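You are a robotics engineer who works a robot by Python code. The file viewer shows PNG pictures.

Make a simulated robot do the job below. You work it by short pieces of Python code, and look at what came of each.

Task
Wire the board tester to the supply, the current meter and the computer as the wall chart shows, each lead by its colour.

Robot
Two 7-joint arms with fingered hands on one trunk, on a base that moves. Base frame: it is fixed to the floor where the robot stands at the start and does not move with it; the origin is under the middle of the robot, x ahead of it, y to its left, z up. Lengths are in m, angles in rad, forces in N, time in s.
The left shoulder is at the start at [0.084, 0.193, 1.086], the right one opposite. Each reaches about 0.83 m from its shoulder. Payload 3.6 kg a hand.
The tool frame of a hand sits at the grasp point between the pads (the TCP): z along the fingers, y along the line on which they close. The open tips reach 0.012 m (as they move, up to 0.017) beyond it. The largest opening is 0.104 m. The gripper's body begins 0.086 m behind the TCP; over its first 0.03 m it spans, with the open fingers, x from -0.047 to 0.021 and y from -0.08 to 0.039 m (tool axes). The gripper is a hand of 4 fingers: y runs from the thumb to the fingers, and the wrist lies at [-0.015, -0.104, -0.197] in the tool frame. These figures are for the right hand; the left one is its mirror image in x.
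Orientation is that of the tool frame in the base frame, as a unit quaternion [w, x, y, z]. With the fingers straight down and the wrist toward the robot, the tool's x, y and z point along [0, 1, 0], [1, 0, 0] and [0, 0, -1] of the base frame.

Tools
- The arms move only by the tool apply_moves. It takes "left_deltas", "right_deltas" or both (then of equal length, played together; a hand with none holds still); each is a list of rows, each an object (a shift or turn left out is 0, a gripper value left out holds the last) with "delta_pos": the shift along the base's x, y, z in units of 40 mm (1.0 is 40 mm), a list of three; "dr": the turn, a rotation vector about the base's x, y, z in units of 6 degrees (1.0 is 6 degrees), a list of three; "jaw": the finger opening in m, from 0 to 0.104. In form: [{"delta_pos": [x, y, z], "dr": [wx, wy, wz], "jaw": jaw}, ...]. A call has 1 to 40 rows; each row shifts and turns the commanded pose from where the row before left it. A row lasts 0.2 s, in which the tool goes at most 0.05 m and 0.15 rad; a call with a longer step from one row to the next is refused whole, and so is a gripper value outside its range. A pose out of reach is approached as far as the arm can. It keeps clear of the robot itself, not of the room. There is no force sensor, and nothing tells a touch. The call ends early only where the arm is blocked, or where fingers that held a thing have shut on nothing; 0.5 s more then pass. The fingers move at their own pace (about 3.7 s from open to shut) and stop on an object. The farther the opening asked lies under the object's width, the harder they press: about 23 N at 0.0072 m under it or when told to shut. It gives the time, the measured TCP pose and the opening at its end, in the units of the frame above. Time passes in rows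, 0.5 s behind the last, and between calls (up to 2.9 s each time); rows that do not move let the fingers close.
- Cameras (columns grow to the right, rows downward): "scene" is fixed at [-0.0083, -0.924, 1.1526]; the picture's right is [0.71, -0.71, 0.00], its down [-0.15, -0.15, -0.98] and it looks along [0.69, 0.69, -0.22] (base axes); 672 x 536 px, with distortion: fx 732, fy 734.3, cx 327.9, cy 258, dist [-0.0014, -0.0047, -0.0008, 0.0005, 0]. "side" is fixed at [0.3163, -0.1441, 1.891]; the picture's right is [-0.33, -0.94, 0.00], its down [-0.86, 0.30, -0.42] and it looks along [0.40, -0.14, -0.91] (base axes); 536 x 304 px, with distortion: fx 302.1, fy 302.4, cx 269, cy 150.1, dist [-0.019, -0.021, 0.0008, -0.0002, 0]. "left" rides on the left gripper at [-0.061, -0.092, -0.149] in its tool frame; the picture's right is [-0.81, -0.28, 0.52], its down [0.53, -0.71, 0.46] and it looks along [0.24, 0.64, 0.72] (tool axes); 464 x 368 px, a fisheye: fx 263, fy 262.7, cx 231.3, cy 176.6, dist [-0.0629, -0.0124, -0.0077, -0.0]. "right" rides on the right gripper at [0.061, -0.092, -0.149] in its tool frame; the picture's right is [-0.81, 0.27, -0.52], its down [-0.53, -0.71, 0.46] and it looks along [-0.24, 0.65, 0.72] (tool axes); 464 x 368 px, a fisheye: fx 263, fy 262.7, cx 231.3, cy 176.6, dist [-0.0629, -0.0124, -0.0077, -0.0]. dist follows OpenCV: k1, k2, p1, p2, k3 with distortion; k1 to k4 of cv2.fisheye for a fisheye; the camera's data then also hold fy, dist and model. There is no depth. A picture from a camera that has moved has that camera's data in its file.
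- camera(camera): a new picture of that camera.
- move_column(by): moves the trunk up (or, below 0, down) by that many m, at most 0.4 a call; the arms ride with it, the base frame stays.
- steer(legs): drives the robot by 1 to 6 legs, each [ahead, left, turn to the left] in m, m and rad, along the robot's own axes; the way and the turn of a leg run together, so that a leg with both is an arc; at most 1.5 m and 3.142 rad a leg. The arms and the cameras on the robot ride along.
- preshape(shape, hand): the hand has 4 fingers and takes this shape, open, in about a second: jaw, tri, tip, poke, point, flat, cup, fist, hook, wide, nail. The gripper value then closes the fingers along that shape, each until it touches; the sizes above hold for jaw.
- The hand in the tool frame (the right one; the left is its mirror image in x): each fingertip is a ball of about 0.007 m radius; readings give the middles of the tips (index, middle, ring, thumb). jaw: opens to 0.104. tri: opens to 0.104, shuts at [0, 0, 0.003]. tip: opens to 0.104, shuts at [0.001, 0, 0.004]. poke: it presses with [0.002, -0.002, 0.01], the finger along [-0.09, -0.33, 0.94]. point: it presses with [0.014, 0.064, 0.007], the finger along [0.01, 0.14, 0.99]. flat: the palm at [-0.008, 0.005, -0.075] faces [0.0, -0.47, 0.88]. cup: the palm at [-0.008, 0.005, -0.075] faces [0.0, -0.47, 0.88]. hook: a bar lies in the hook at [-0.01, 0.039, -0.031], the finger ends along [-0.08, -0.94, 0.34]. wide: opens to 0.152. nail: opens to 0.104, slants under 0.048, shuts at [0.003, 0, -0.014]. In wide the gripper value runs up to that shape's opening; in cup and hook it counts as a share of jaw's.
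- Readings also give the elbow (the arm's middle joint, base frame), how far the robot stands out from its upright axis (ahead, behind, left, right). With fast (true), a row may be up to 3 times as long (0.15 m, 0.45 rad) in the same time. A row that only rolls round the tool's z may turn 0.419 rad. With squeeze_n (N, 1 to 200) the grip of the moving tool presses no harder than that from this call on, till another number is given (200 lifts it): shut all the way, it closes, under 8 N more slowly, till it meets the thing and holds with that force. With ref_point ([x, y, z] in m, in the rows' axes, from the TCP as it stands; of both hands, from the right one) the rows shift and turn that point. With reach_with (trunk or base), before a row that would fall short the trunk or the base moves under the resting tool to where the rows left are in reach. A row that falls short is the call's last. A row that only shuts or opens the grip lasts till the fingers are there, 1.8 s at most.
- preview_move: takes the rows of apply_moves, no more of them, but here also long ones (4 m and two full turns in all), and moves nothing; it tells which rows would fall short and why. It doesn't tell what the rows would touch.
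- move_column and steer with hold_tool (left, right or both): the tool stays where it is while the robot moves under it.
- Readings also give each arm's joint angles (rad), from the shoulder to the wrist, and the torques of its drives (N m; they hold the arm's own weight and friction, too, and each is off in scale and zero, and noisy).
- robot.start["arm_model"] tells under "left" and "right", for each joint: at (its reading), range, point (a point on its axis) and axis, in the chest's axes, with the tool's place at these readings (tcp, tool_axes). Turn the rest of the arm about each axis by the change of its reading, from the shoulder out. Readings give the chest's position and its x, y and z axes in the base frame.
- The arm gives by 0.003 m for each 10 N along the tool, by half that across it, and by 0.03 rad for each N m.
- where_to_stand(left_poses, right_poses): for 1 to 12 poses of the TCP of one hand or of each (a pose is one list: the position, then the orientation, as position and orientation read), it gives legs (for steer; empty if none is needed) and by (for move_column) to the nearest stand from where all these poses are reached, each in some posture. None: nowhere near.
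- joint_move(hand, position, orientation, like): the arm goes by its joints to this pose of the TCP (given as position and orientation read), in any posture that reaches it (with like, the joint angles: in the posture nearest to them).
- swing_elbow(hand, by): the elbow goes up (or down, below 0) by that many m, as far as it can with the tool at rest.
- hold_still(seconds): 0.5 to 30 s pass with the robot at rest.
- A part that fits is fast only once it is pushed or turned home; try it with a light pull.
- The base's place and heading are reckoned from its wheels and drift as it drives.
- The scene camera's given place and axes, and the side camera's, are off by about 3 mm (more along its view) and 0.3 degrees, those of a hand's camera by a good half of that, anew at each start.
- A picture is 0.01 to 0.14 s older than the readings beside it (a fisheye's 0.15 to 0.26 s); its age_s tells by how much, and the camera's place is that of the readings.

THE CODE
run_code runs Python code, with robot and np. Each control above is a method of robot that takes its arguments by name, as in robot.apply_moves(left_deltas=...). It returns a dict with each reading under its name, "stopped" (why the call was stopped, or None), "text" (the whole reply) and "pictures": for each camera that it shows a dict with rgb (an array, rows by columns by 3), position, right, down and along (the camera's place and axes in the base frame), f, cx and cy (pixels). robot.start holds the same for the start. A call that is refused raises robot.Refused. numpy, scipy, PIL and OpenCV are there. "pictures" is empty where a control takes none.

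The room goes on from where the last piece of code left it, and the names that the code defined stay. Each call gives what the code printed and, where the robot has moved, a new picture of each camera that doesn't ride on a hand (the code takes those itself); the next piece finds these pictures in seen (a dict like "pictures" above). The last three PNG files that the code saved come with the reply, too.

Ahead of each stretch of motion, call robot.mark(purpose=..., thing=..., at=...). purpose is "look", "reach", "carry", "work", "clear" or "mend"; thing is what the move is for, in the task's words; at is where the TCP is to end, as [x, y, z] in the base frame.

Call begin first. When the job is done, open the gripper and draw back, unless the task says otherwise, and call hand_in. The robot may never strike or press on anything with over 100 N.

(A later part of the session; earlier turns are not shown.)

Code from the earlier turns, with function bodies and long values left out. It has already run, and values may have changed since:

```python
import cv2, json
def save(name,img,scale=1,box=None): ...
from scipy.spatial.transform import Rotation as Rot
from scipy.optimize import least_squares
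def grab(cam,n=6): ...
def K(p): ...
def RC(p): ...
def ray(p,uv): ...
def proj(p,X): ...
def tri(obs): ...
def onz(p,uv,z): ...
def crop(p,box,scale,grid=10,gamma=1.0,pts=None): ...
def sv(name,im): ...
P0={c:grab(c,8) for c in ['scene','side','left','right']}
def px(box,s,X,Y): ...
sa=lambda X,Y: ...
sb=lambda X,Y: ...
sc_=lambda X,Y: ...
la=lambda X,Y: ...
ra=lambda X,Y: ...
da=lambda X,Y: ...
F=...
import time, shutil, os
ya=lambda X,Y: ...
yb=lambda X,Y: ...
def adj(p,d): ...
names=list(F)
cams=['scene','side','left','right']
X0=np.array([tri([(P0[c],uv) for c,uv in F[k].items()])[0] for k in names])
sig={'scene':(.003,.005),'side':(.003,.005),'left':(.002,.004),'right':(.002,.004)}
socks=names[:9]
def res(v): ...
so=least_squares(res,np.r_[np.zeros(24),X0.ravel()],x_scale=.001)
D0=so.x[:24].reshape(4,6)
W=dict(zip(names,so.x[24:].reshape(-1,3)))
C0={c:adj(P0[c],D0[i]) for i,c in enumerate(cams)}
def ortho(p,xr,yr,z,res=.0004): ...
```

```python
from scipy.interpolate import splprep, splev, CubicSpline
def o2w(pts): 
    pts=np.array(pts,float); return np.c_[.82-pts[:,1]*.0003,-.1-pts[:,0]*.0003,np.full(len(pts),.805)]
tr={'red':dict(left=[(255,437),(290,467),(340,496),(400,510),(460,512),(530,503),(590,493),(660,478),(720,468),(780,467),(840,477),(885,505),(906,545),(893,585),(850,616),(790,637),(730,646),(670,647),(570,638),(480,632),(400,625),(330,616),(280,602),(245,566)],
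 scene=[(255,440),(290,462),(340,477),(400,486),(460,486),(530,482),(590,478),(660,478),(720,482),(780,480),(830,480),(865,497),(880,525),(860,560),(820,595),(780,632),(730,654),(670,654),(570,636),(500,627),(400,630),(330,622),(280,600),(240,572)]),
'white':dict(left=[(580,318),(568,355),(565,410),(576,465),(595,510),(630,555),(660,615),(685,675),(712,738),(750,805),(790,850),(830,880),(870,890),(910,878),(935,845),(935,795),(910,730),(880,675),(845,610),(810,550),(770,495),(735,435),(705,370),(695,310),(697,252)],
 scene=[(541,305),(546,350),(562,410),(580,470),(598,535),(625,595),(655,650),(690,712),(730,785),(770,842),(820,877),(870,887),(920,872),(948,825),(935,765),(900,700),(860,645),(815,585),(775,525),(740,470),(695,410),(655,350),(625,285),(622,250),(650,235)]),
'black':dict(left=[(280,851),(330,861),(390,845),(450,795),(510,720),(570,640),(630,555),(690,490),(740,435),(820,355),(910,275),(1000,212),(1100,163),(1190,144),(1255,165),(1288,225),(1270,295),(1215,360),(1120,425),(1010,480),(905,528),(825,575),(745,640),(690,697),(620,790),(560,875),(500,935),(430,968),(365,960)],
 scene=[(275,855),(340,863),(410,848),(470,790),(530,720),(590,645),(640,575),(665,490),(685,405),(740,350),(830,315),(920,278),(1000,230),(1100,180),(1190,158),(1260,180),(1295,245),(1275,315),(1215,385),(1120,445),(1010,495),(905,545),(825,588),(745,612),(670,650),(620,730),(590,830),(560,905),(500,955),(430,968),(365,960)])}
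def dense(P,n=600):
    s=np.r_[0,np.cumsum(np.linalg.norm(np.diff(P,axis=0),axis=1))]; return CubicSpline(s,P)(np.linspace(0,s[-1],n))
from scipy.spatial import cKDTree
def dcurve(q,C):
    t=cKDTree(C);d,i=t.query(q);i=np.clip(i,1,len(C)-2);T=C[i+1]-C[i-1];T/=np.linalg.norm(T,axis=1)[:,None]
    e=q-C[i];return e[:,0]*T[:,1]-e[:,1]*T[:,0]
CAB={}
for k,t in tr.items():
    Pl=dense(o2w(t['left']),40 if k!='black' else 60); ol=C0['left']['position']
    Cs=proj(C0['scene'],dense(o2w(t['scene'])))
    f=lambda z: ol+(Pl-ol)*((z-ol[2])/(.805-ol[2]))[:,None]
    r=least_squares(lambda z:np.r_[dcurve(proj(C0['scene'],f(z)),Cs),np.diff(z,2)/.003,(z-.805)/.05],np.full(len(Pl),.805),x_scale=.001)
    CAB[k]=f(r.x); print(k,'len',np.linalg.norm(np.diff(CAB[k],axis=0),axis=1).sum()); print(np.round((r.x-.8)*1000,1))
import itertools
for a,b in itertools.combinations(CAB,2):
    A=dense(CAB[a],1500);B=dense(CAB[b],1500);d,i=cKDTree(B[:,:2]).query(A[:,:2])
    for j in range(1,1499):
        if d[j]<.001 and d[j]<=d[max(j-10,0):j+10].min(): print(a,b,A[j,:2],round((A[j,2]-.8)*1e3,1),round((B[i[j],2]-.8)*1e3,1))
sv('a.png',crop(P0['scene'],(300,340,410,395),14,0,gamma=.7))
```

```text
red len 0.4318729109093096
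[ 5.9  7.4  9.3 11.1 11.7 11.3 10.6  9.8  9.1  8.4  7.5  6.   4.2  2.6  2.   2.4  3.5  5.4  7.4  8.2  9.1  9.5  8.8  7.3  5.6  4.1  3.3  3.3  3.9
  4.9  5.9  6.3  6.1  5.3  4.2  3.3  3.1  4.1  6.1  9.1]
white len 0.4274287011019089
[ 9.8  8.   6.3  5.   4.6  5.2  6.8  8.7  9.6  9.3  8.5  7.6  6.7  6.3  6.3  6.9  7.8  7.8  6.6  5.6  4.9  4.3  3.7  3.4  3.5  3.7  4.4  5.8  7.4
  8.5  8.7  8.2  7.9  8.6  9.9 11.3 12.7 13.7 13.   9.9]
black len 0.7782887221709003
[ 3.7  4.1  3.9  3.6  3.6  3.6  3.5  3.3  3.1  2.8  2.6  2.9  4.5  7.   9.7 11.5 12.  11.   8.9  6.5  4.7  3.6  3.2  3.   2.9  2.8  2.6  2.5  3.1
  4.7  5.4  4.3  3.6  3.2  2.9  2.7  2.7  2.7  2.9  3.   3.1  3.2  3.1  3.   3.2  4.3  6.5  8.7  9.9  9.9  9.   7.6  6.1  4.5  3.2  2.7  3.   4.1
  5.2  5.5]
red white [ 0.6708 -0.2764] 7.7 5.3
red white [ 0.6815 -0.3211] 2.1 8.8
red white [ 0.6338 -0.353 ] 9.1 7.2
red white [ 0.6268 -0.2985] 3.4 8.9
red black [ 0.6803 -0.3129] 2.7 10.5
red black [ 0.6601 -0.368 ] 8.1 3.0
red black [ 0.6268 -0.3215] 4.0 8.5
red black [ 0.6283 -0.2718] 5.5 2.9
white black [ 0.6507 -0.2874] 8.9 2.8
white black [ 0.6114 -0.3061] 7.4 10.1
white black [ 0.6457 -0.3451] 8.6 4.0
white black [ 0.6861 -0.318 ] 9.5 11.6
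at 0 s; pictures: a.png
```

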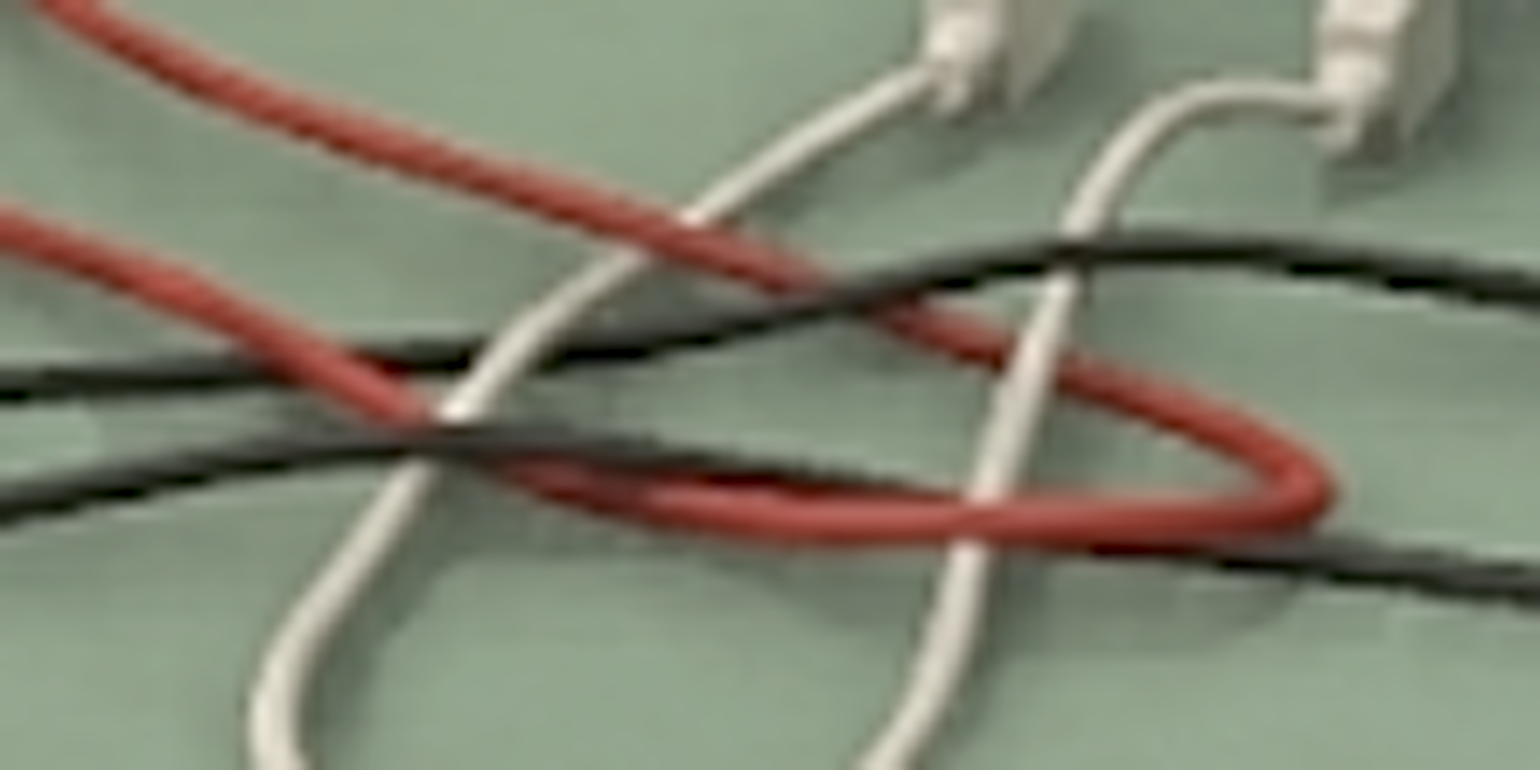

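```python
src=r'''
import numpy as np
from scipy.interpolate import CubicSpline
def dense(P,n):
    s=np.r_[0,np.cumsum(np.linalg.norm(np.diff(P,axis=0),axis=1))]; return CubicSpline(s,P)(np.linspace(0,s[-1],n))
def dot(a,b): return np.einsum('ij,ij->i',a,b)
def cross(a,b):
    o=np.empty_like(a);o[:,0]=a[:,1]*b[:,2]-a[:,2]*b[:,1];o[:,1]=a[:,2]*b[:,0]-a[:,0]*b[:,2];o[:,2]=a[:,0]*b[:,1]-a[:,1]*b[:,0];return o
def segseg(p,d1,q,d2):
    r=p-q;a=dot(d1,d1);e=dot(d2,d2);f=dot(d2,r);c=dot(d1,r);b=dot(d1,d2)
    s=np.clip((b*f-c*e)/(a*e-b*b+1e-14),0,1);t=np.clip((b*s+f)/e,0,1);s=np.clip((b*t-c)/a,0,1);return s,t
class Sim:
    # chain per lead: plug front, plug rear, cable nodes..., plug rear, plug front
    def __init__(s,CAB,heads,pars,link=.027):
        X=[];s.rng={};seg=[];plug=[];n=0
        for k,C in CAB.items():
            L=np.linalg.norm(np.diff(C,axis=0),axis=1).sum();P=dense(C,int(round(L/link))+1);P[:,2]=.002+(P[:,2]-.8025)*1.5
            P[0,2]=P[-1,2]=.0065
            h=[np.array([np.cos(a),np.sin(a),0])*.036 for a in np.radians(heads[k])]
            P=np.vstack([P[0]+h[0],P,P[-1]+h[1]]);X.append(P);s.rng[k]=(n,n+len(P))
            for i in range(len(P)-1): seg.append((n+i,n+i+1));plug.append(1 if i==0 else (2 if i==len(P)-2 else 0))
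            n+=len(P)
        X=np.vstack(X);seg=np.array(seg);plug=np.array(plug);B=len(pars);s.B=B;s.n=n;s.ns=len(seg)
        s.x=np.tile(X,(B,1))+np.random.randn(B*n,3)*[.0005,.0005,0];s.v=np.zeros_like(s.x)
        s.seg=(seg[None]+n*np.arange(B)[:,None,None]).reshape(-1,2);s.plug=np.tile(plug,B)
        s.l0=np.linalg.norm(s.x[s.seg[:,1]]-s.x[s.seg[:,0]],axis=1)
        s.j=np.nonzero(s.seg[:-1,1]==s.seg[1:,0])[0]
        pars=np.array(pars,float);s.pars=pars # mu, Lg, friction length, plug mass
        rho=.025;w=rho*9.81;s.m=np.full(B*n,rho*link);s.rad=np.full(B*n,.002)
        pn=s.seg[s.plug>0].ravel();s.m[pn]=pars[pn//n,3]/2;s.rad[pn]=.0065
        jb=s.j//s.ns;s.kb=w*pars[jb,1]**3/link;s.Mf=w*pars[jb,2]**2/2
        pj=(s.plug[s.j]>0)|(s.plug[s.j+1]>0);s.kb[pj]*=.3
        s.M=np.zeros((len(s.j),3));s.mu=pars[np.arange(B*n)//n,0]
        I,J=np.triu_indices(s.ns,1);ok=seg[I,1]!=seg[J,0];I=I[ok];J=J[ok]
        sw=(plug[I]>0)&(plug[J]==0);I,J=np.where(sw,J,I),np.where(sw,I,J)
        s.I=(I[None]+s.ns*np.arange(B)[:,None]).ravel();s.J=(J[None]+s.ns*np.arange(B)[:,None]).ravel()
        s.fix={};s.dt=.0003;s.k=0;s.Fmax=np.zeros(B);s.Ff=np.zeros(B)
    def node(s,name):
        k={'r':'red','w':'white','k':'black'}[name[0]];a,b=s.rng[k]
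        return (a,a+1) if name[1]=='1' else (b-1,b-2)
    def X(s): return s.x.reshape(s.B,s.n,3)
    def step(s):
        x,v,dt=s.x,s.v,s.dt;a=s.seg[:,0];b=s.seg[:,1];N=len(x)
        xa=x[a];d=x[b]-xa;l=np.sqrt(dot(d,d));t=d/l[:,None];dv=v[b]-v[a]
        if s.k%100==0:
            c=xa+d/2;e=c[s.I]-c[s.J];m=dot(e,e)<.06**2;s.I1=s.I[m];s.J1=s.J[m]
        if s.k%10==0:
            I,J=s.I1,s.J1;u,w=segseg(xa[I],d[I],xa[J],d[J]);e=xa[I]+u[:,None]*d[I]-xa[J]-w[:,None]*d[J]
            R=.004+.0045*(s.plug[I]>0)+.0045*(s.plug[J]>0);m=dot(e,e)<(R+.002)**2;s.I2=I[m];s.J2=J[m];s.R2=R[m]
            s.pc=np.nonzero((s.plug[s.I2]==0)&(s.plug[s.J2]>0))[0]
        T=2000*(l-s.l0)+.3*dot(dv,t);g=-T[:,None]*t
        s.Ff+=.01*(T.reshape(s.B,-1).max(1)-s.Ff);s.Fmax=np.maximum(s.Fmax,s.Ff)
        om=cross(t,dv)/l[:,None];j=s.j;dom=om[j+1]-om[j]
        s.M+=dom*(dt*s.Mf/.03)[:,None];s.M*=np.minimum(1,s.Mf/(np.sqrt(dot(s.M,s.M))+1e-12))[:,None]
        c=cross(t[j],t[j+1]);sn=np.sqrt(dot(c,c))+1e-9
        M=s.M+c*(s.kb*np.arctan2(sn,dot(t[j],t[j+1]))/sn)[:,None]+dom*1e-5
        tq=np.zeros_like(t);tq[j]+=M;tq[j+1]-=M;g+=cross(tq,t)/l[:,None]
        f=np.zeros_like(x);f[b]+=g;f[a]-=g
        I,J=s.I2,s.J2
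        if len(I):
            u,w=segseg(xa[I],d[I],xa[J],d[J]);e=xa[I]+u[:,None]*d[I]-xa[J]-w[:,None]*d[J];dist=np.sqrt(dot(e,e))+1e-9;nn=e/dist[:,None];pen=s.R2-dist
            pc=s.pc
            if len(pc):
                i,jj=I[pc],J[pc];us=np.clip(u[pc,None]+np.linspace(-.3,.3,9),0,1)
                P=xa[i][:,None]+us[...,None]*d[i][:,None];first=s.plug[jj]==1
                o=np.where(first[:,None],xa[jj],xa[jj]+d[jj]);ax=np.where(first[:,None],t[jj],-t[jj])
                q=P-o[:,None];h=np.einsum('ijk,ik->ij',q,ax);rv=q-h[...,None]*ax[:,None];r=np.linalg.norm(rv,axis=2)+1e-9
                dh=h-np.clip(h,.001,.026);dr=np.maximum(r-.0055,1e-6);d1=np.hypot(dh,dr)
                dh2=h-np.clip(h,.026,.034);d2=np.hypot(dh2,r);two=d2-.0035<d1-.001
                D=np.where(two,d2-.0035,d1-.001);k=D.argmin(1);ar=np.arange(len(pc))
                nh=np.where(two,dh2/d2,dh/d1)[ar,k];nr=np.where(two,r/d2,dr/d1)[ar,k]
                nn[pc]=nh[:,None]*ax+(nr/r[ar,k])[:,None]*rv[ar,k];pen[pc]=.002-D[ar,k];u[pc]=us[ar,k]
            vr=v[a[I]]+u[:,None]*dv[I]-v[a[J]]-w[:,None]*dv[J];vn=dot(vr,nn);vt=vr-vn[:,None]*nn
            fn=np.maximum(1500*pen-.2*vn,0)*(pen>0);sp=np.sqrt(dot(vt,vt))+1e-9
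            F=fn[:,None]*nn-np.minimum(s.mu[a[I]]*fn/sp,.7)[:,None]*vt
            idx=np.concatenate([a[I],b[I],a[J],b[J]]);FF=np.concatenate([F*(1-u)[:,None],F*u[:,None],-F*(1-w)[:,None],-F*w[:,None]])
            for c in range(3): f[:,c]+=np.bincount(idx,FF[:,c],N)
        v+=f*(dt/s.m)[:,None];v[:,2]-=9.81*dt;v*=1-2*dt
        jn=np.maximum((s.rad-x[:,2])/dt*np.where(x[:,2]<s.rad,.02,1)-v[:,2],0);v[:,2]+=jn
        sp=np.hypot(v[:,0],v[:,1])+1e-12;v[:,:2]*=np.maximum(0,1-np.maximum(s.mu,.5)*jn/sp)[:,None]
        wall=(x[:,0]+s.rad>.782-.048*x[:,1])&(x[:,2]<.11);v[wall,0]=np.minimum(v[wall,0],0)
        V=v.reshape(s.B,s.n,3);X=s.X()
        for i,p in s.fix.items(): V[:,i]=(p-X[:,i])/dt
        x+=v*dt;s.k+=1
    def wait(s,T):
        for i in range(int(T/s.dt)): s.step()
    def move(s,name,way,speed=.2):
        # way: list of (x,y,z,heading) of plug rear; name may be a node index
        one=not isinstance(name,str)
        if one: r=name;h=np.zeros(s.B)
        else:
            fr,r=s.node(name);e=s.X()[:,fr]-s.X()[:,r];h=np.degrees(np.arctan2(e[:,1],e[:,0]));e0=e.copy()
        p=np.c_[s.X()[:,r],h];kk=0
        for q in way:
            q=np.array([np.nan if c is None else c for c in q],float)[None].repeat(s.B,0);q=np.where(np.isnan(q),p,q)
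            n=int(max(np.linalg.norm((q-p)[:,:3],axis=1).max()/speed,.2)/s.dt)
            for i in range(n):
                c=p+(q-p)*(i+1)/n;s.fix[r]=c[:,:3];kk+=1
                if not one:
                    a=np.radians(c[:,3]);e=.036*np.c_[np.cos(a),np.sin(a),0*a];al=min(1,kk/600);e=al*e+(1-al)*e0
                    s.fix[fr]=c[:,:3]+e*(np.linalg.norm(e0,axis=1)/np.linalg.norm(e,axis=1))[:,None]
                s.step()
            p=q
    def free(s,name):
        for i in ([name] if not isinstance(name,str) else s.node(name)): s.fix.pop(i,None)
'''
open('rope.py','w').write(src); exec(src)
def draw(sim,side=False,sc=520):
    ims=[]
    for b in range(sim.B):
        X=sim.X()[b];im=np.full((300,400,3),(120,160,125),np.uint8);it=[]
        P=(lambda p:(int((.13-p[1])*sc*4),int((.55-p[2])*sc*4))) if side else (lambda p:(int((.13-p[1])*sc*4),int((.88-p[0])*sc*4)))
        im=cv2.resize(im,None,fx=4,fy=4)
        for k,(a,e) in sim.rng.items():
            col={'red':(220,30,30),'white':(250,250,250),'black':(10,10,10)}[k]
            for i in range(a,e-1):
                for u in range(8):
                    p=X[i]+(X[i+1]-X[i])*u/8;q=X[i]+(X[i+1]-X[i])*(u+1)/8
                    it.append((-p[0] if side else p[2]+q[2],P(p),P(q),col,26 if i in(a,e-2) else 9))
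        for z,p,q,col,w in sorted(it): cv2.line(im,p,q,col,w)
        im=cv2.resize(im,(400,300),interpolation=cv2.INTER_AREA)
        cv2.putText(im,'%s F%.1f'%(sim.pars[b],sim.Fmax[b]),(2,12),0,.4,(0,0,200),1);im[:,0]=0;im[0]=0;ims.append(im)
    return np.vstack([np.hstack(ims[i:i+4]) for i in range(0,len(ims),4)])
heads={'red':(86,86),'white':(27,27),'black':(127,127)}
pars=[(mu,Lg,Lf,pm) for mu in(.4,.9) for (Lg,Lf,pm) in[(.025,.0,.008),(.04,.02,.008),(.03,.06,.005),(.05,.07,.015)]]
t0=time.time();s=Sim(CAB,heads,pars);s.wait(.4);print(time.time()-t0);A=draw(s)
mid=s.rng['red'][0]+9;print(s.X()[0,mid])
s.move(mid,[(.655,-.34,.15,0),(.655,-.31,.36,0)]);s.wait(.3);print(time.time()-t0)
sv('a.png',A);sv('b.png',np.vstack([draw(s),draw(s,True)]))
```

```text
0.9384443759918213
[ 0.6509 -0.3669  0.0076]
5.1032795906066895
at 0 s; pictures: a.png, b.png
```

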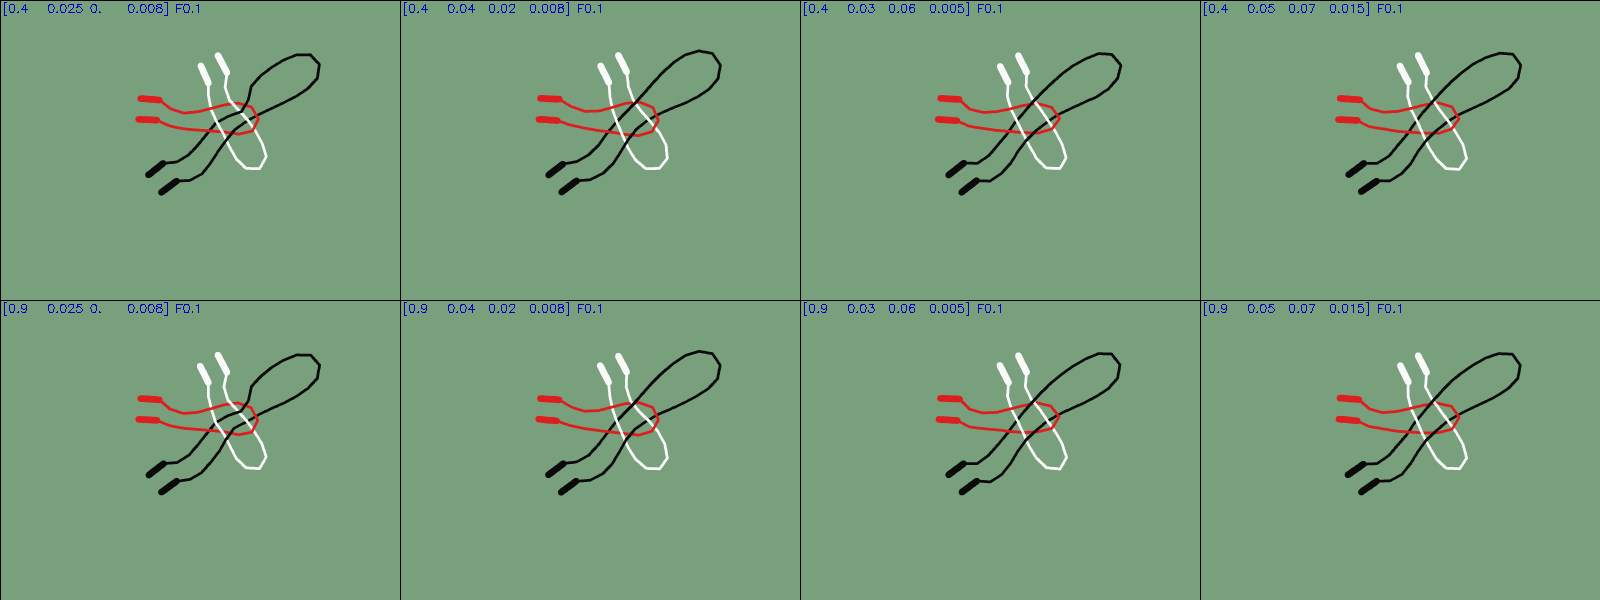

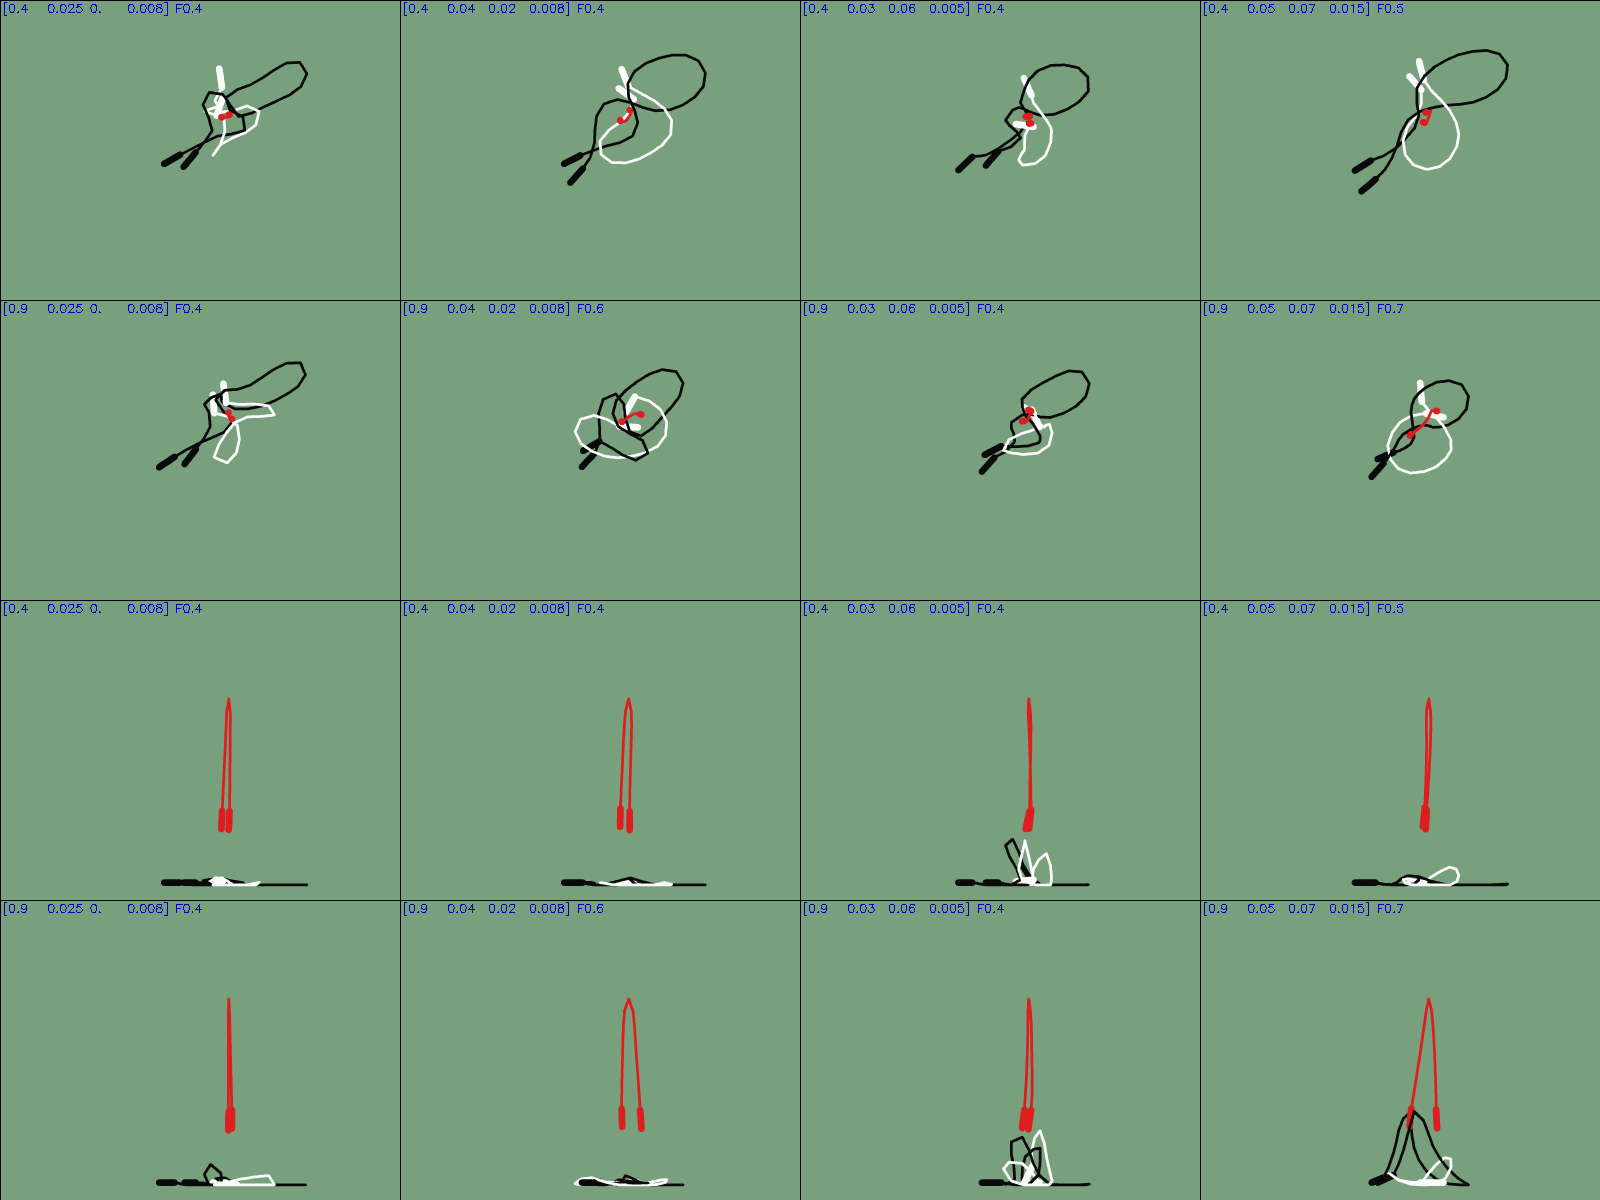

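```python
import copy
def SK(k,back=0,z=.045): return (W[k][0]-.036-back,W[k][1]-.002,z,3)
def put(s,name,k,via=()):
    s.move(name,[(None,None,.06,None),*via,SK(k,.03,.06),SK(k)]);s.wait(.1)
base=Sim(CAB,heads,pars);base.wait(.4)
t0=time.time()
s=copy.deepcopy(base);s.move('r1',[(.67,-.2,.15,None),(.66,-.25,.58,None)],.25);s.wait(.3);A=draw(s,True)
s=copy.deepcopy(base);s.move('r2',[(.64,-.2,.15,None),(.66,-.25,.58,None)],.25);s.wait(.3);sv('a.png',np.vstack([A,draw(s,True)]))
s=copy.deepcopy(base);put(s,'w2','t_data');put(s,'w1','c_usb',[(.62,-.3,.1,20),(.62,-.42,.1,10)]);A=draw(s);s3=copy.deepcopy(s)
s.move('r2',[(.62,-.15,.15,None),(.62,-.05,.58,None)],.25);s.wait(.3);sv('b.png',np.vstack([A,draw(s,True)]))
s=copy.deepcopy(s3);s.move('r1',[(.66,-.15,.15,None),(.62,-.05,.58,None)],.25);s.wait(.3);sv('c.png',np.vstack([draw(s),draw(s,True)]))
print(time.time()-t0)
```

```text
30.294583082199097
at 0 s; pictures: a.png, b.png, c.png
```

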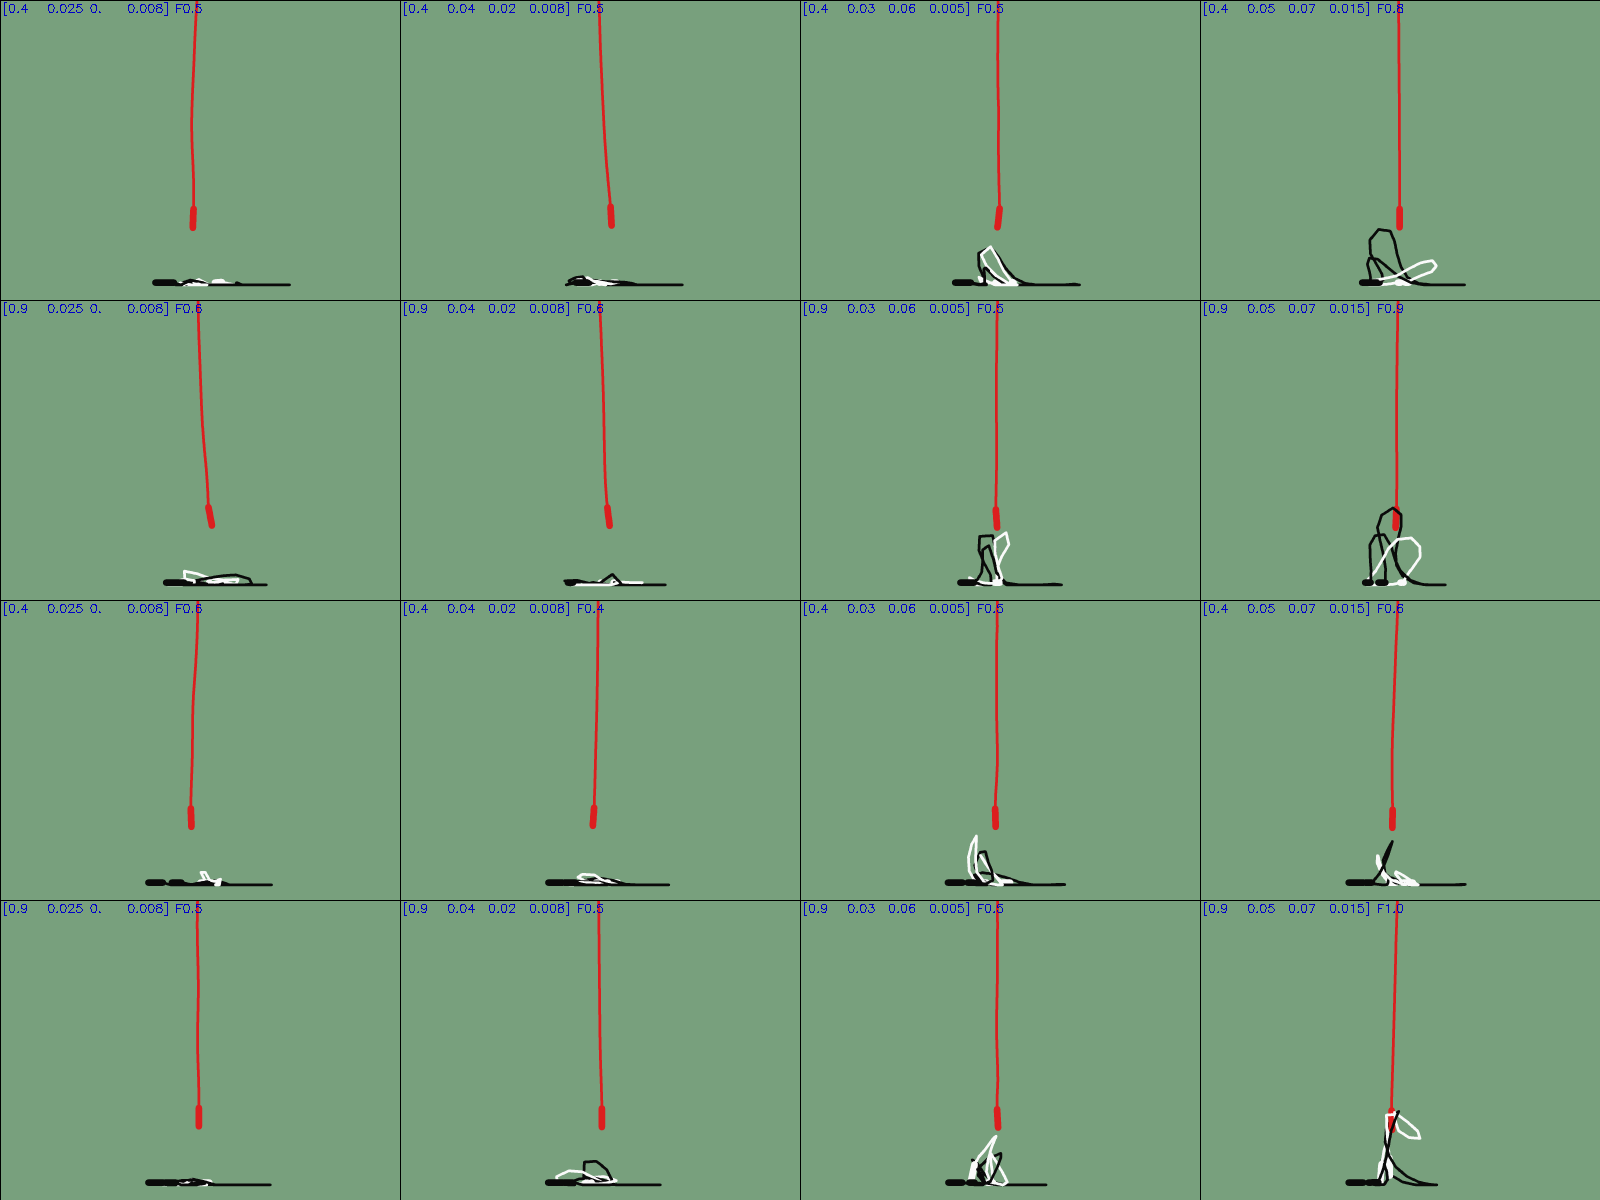

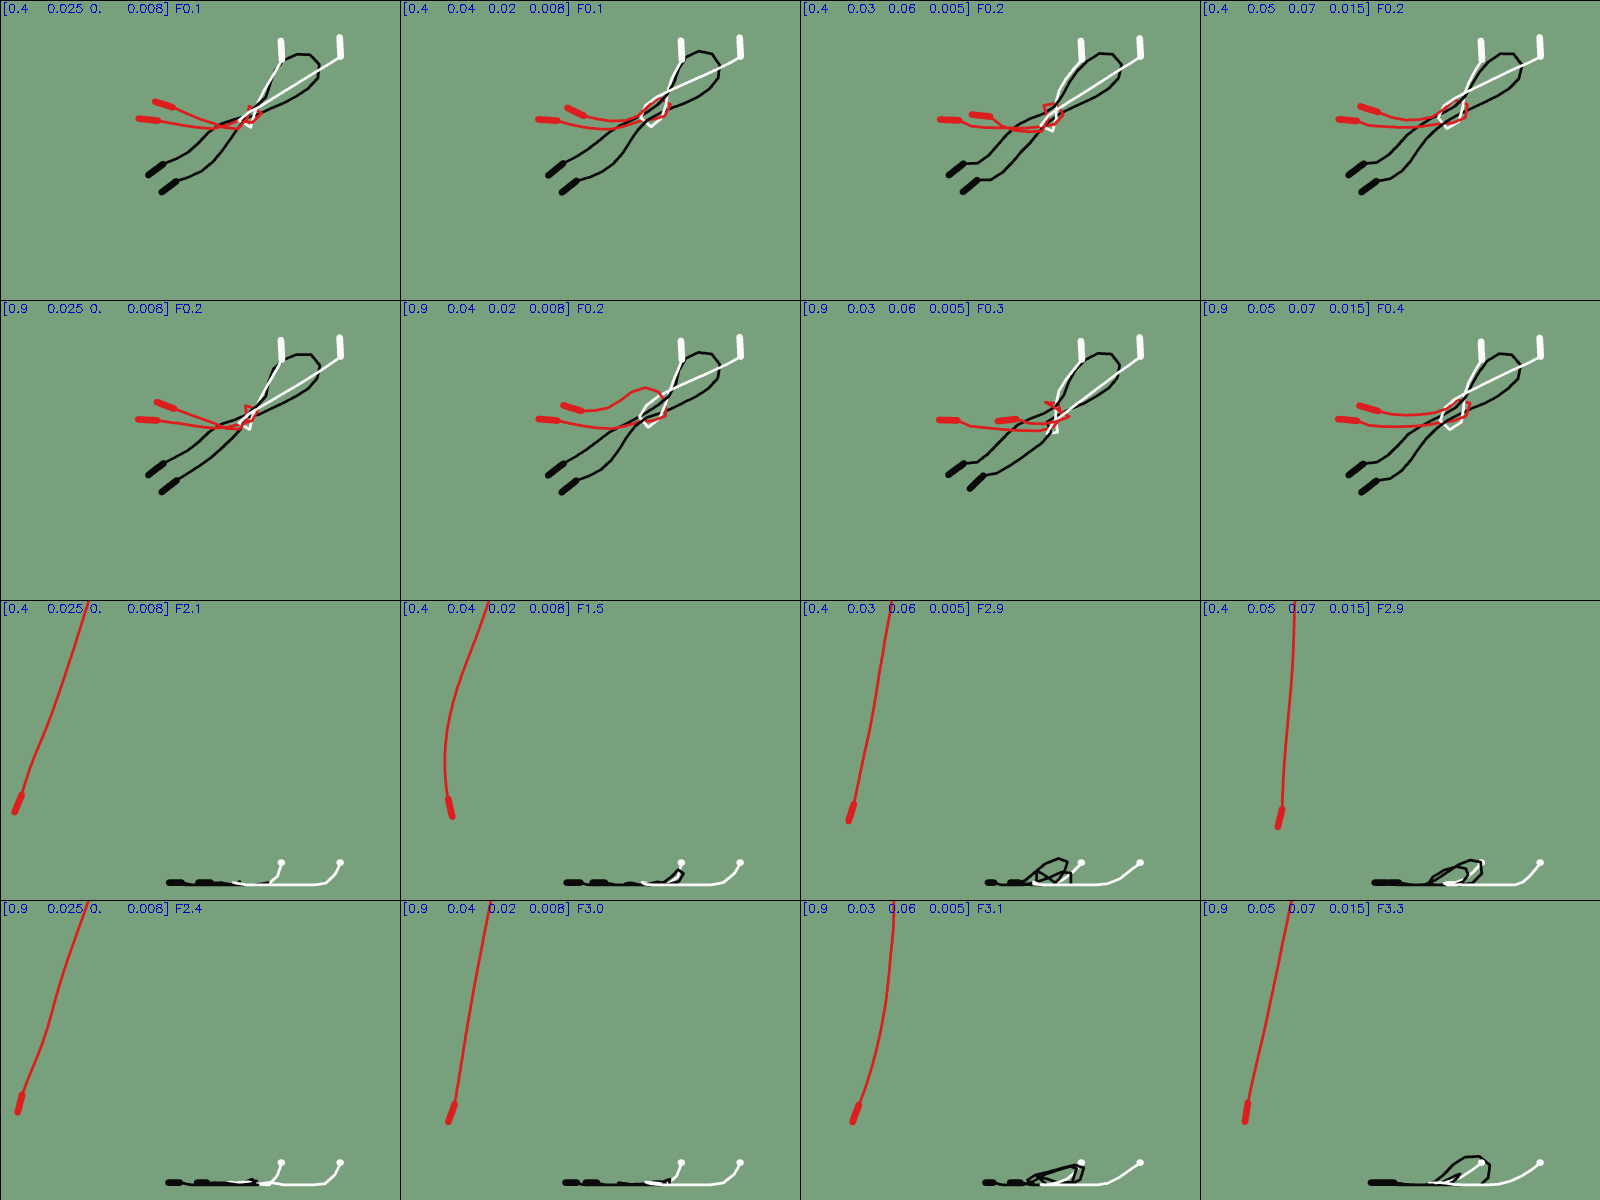

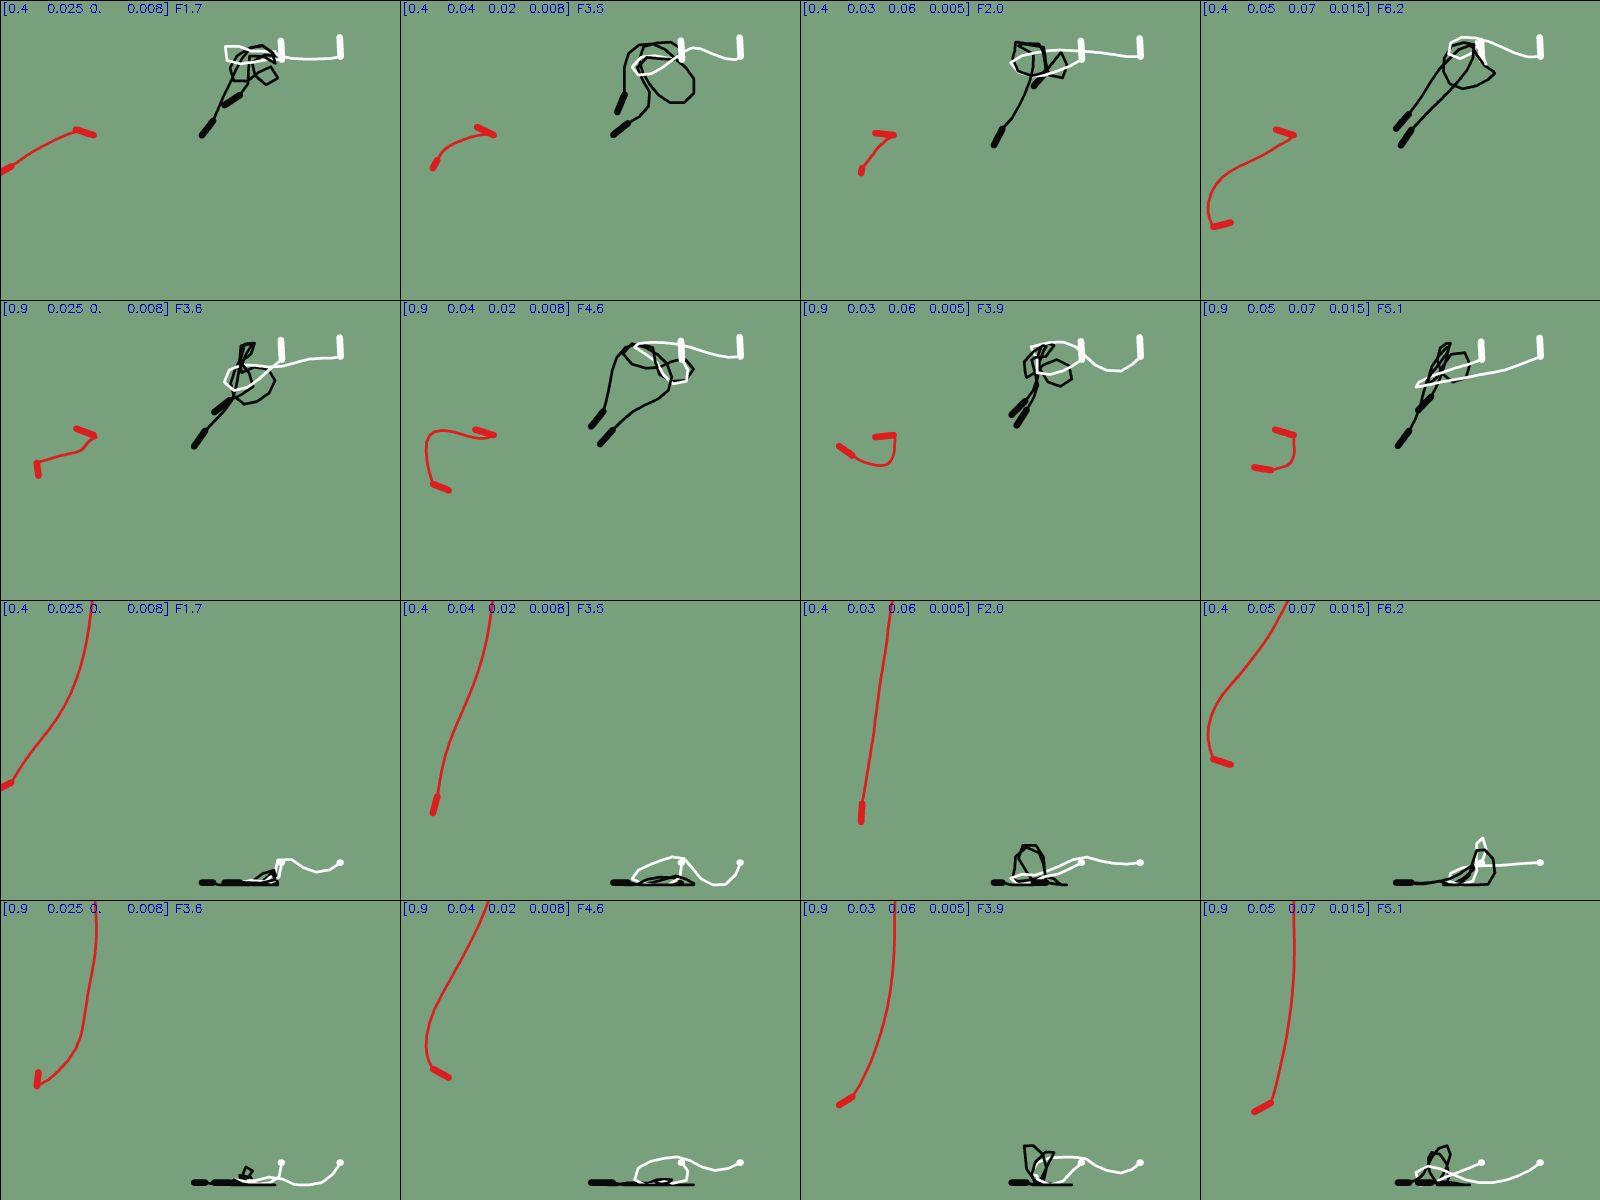

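```python
src=src.replace("s.I1=s.I[m];s.J1=s.J[m]","s.I1=s.I[m];s.J1=s.J[m];s.K1=np.nonzero(m)[0]")
src=src.replace("s.R2=R[m]","s.R2=R[m];s.K2=s.K1[m]")
src=src.replace("s.fix={};","s.fix={};s.Ft=np.zeros((len(s.I),3));")
src=src.replace("F=fn[:,None]*nn-np.minimum(s.mu[a[I]]*fn/sp,.7)[:,None]*vt",
"""Ft=s.Ft[s.K2]-800*dt*vt;Ft-=dot(Ft,nn)[:,None]*nn;lim=s.mu[a[I]]*fn
            Ft*=np.minimum(1,lim/(np.sqrt(dot(Ft,Ft))+1e-12))[:,None];s.Ft[s.K2]=Ft;Ft=Ft-.2*vt
            Ft*=np.minimum(1,lim/(np.sqrt(dot(Ft,Ft))+1e-12))[:,None];F=fn[:,None]*nn+Ft""")
exec(src)
pars=[(mu,Lg,Lf,pm) for mu in(.4,.9) for (Lg,Lf,pm) in[(.025,.02,.008),(.04,.02,.004),(.03,.05,.008),(.05,.04,.015)]]
base=Sim(CAB,heads,pars);base.wait(.4)
t0=time.time();out={}
for nm,way in dict(r1=[(.67,-.22,.15,None),(.66,-.27,.58,None)],r2=[(.64,-.22,.15,None),(.66,-.27,.58,None)],w1=[(.68,-.28,.12,None),(.64,-.33,.58,None)],w2=[(.70,-.32,.12,None),(.64,-.35,.58,None)]).items():
    s=copy.deepcopy(base);s.move(nm,way,.2);s.wait(.3);out[nm]=s
two=lambda s:np.vstack([draw(s),draw(s,True)])
sv('a.png',np.hstack([cv2.resize(two(out['r1']),None,fx=.6,fy=.6,interpolation=cv2.INTER_AREA),cv2.resize(two(out['r2']),None,fx=.6,fy=.6,interpolation=cv2.INTER_AREA)]))
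sv('b.png',np.hstack([cv2.resize(two(out['w1']),None,fx=.6,fy=.6,interpolation=cv2.INTER_AREA),cv2.resize(two(out['w2']),None,fx=.6,fy=.6,interpolation=cv2.INTER_AREA)]))
print(time.time()-t0)
```

```text
33.43592381477356
at 0 s; pictures: a.png, b.png
```

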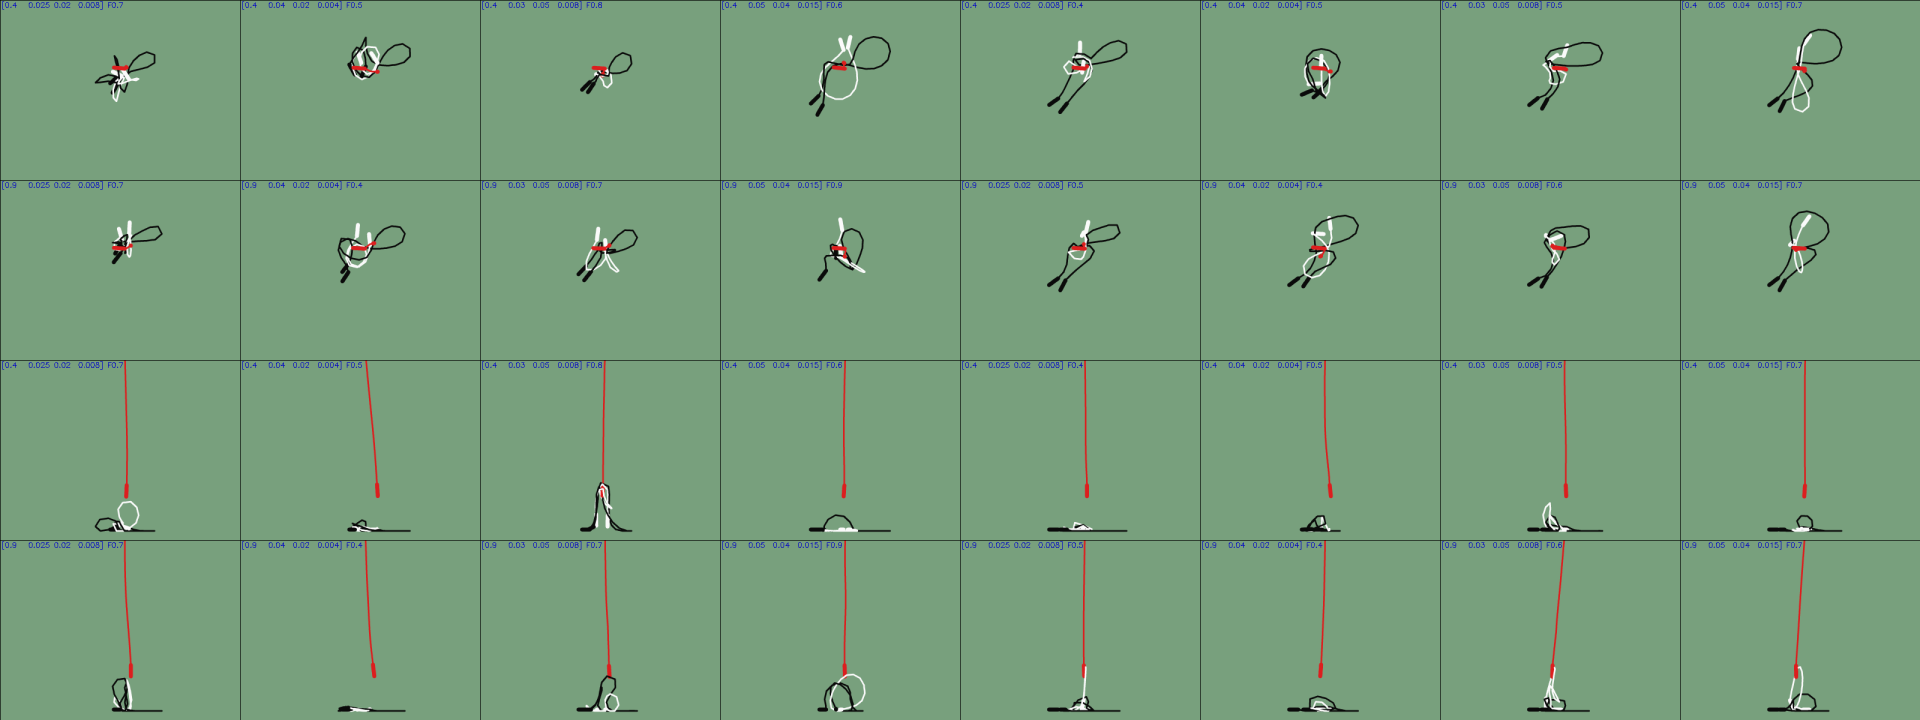

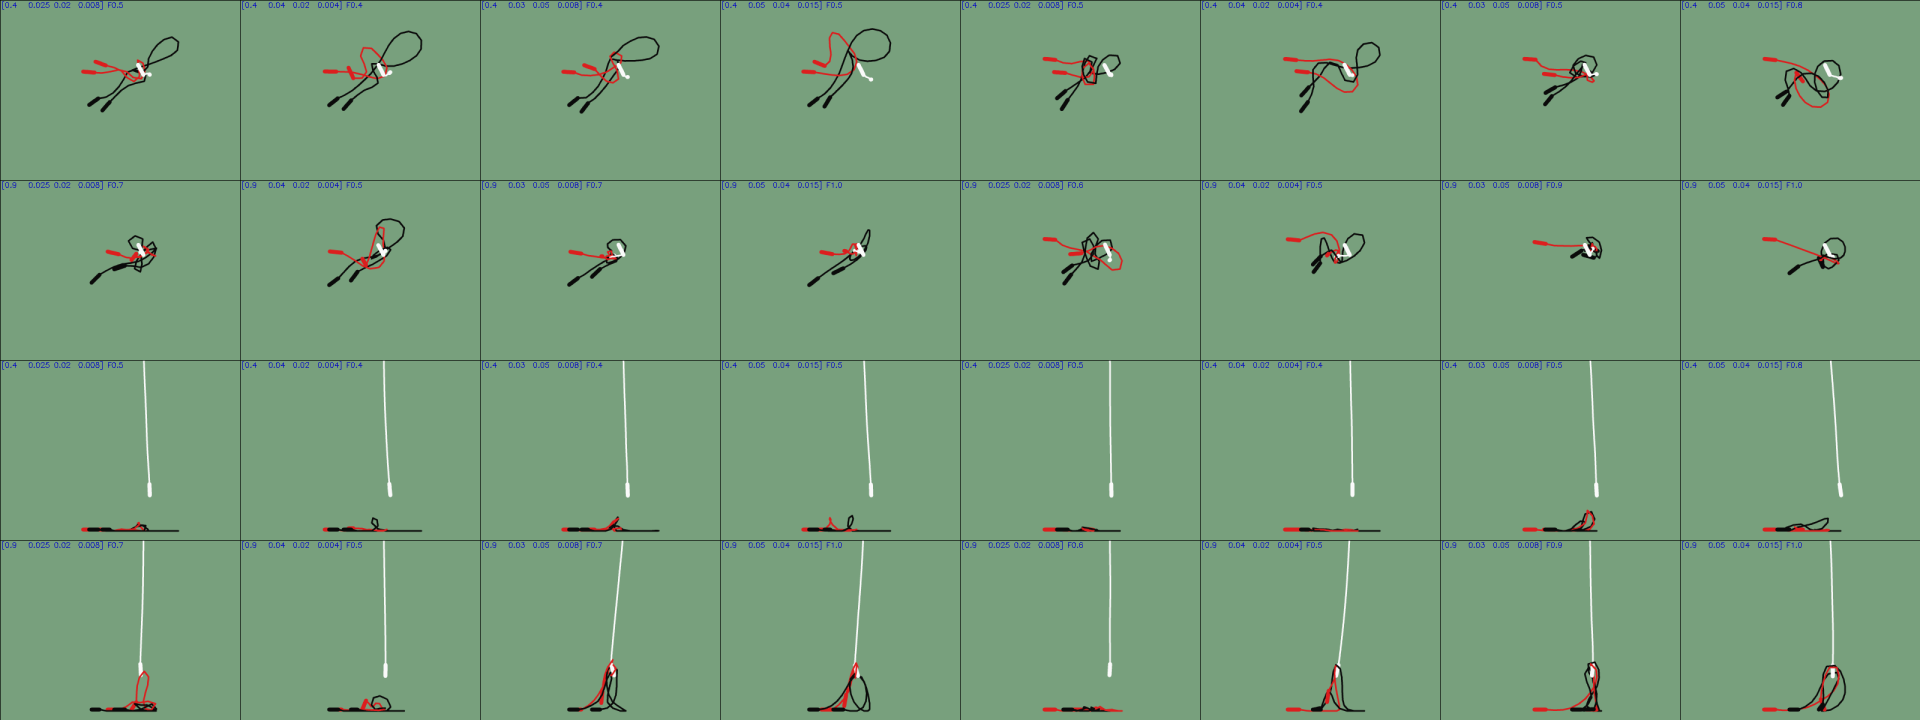

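```python
def lay(s,name,way):
    s.move(name,[(None,None,.05,None),*way]);s.wait(.1);s.free(name);s.wait(.3)
t0=time.time()
s=copy.deepcopy(base)
s.move('k2',[(None,None,.06,None),(.60,-.29,.15,70),(.68,-.35,.15,20),SK('t_minus',.03,.06),SK('t_minus')]);s.wait(.1);A=draw(s);sA=copy.deepcopy(s)
lay(s,'r1',[(.69,-.28,.125,60),(.69,-.38,.11,30),(.70,-.43,.007,10)]);B=draw(s);sB=copy.deepcopy(s)
s.move('w1',[(None,None,.05,None),(.64,-.3,.13,20),(.56,-.4,.16,10),(.65,-.53,.12,3),SK('c_usb',.03,.06),SK('c_usb')]);C=draw(s);sC=copy.deepcopy(s)
s.move('r2',[(.64,-.22,.15,None),(.66,-.33,.3,None),(.66,-.33,.58,None)]);s.wait(.3)
sv('a.png',np.vstack([A,B]));sv('b.png',C);sv('c.png',two(s))
print(time.time()-t0)
```

```text
24.69590473175049
at 0 s; pictures: a.png, b.png, c.png
```

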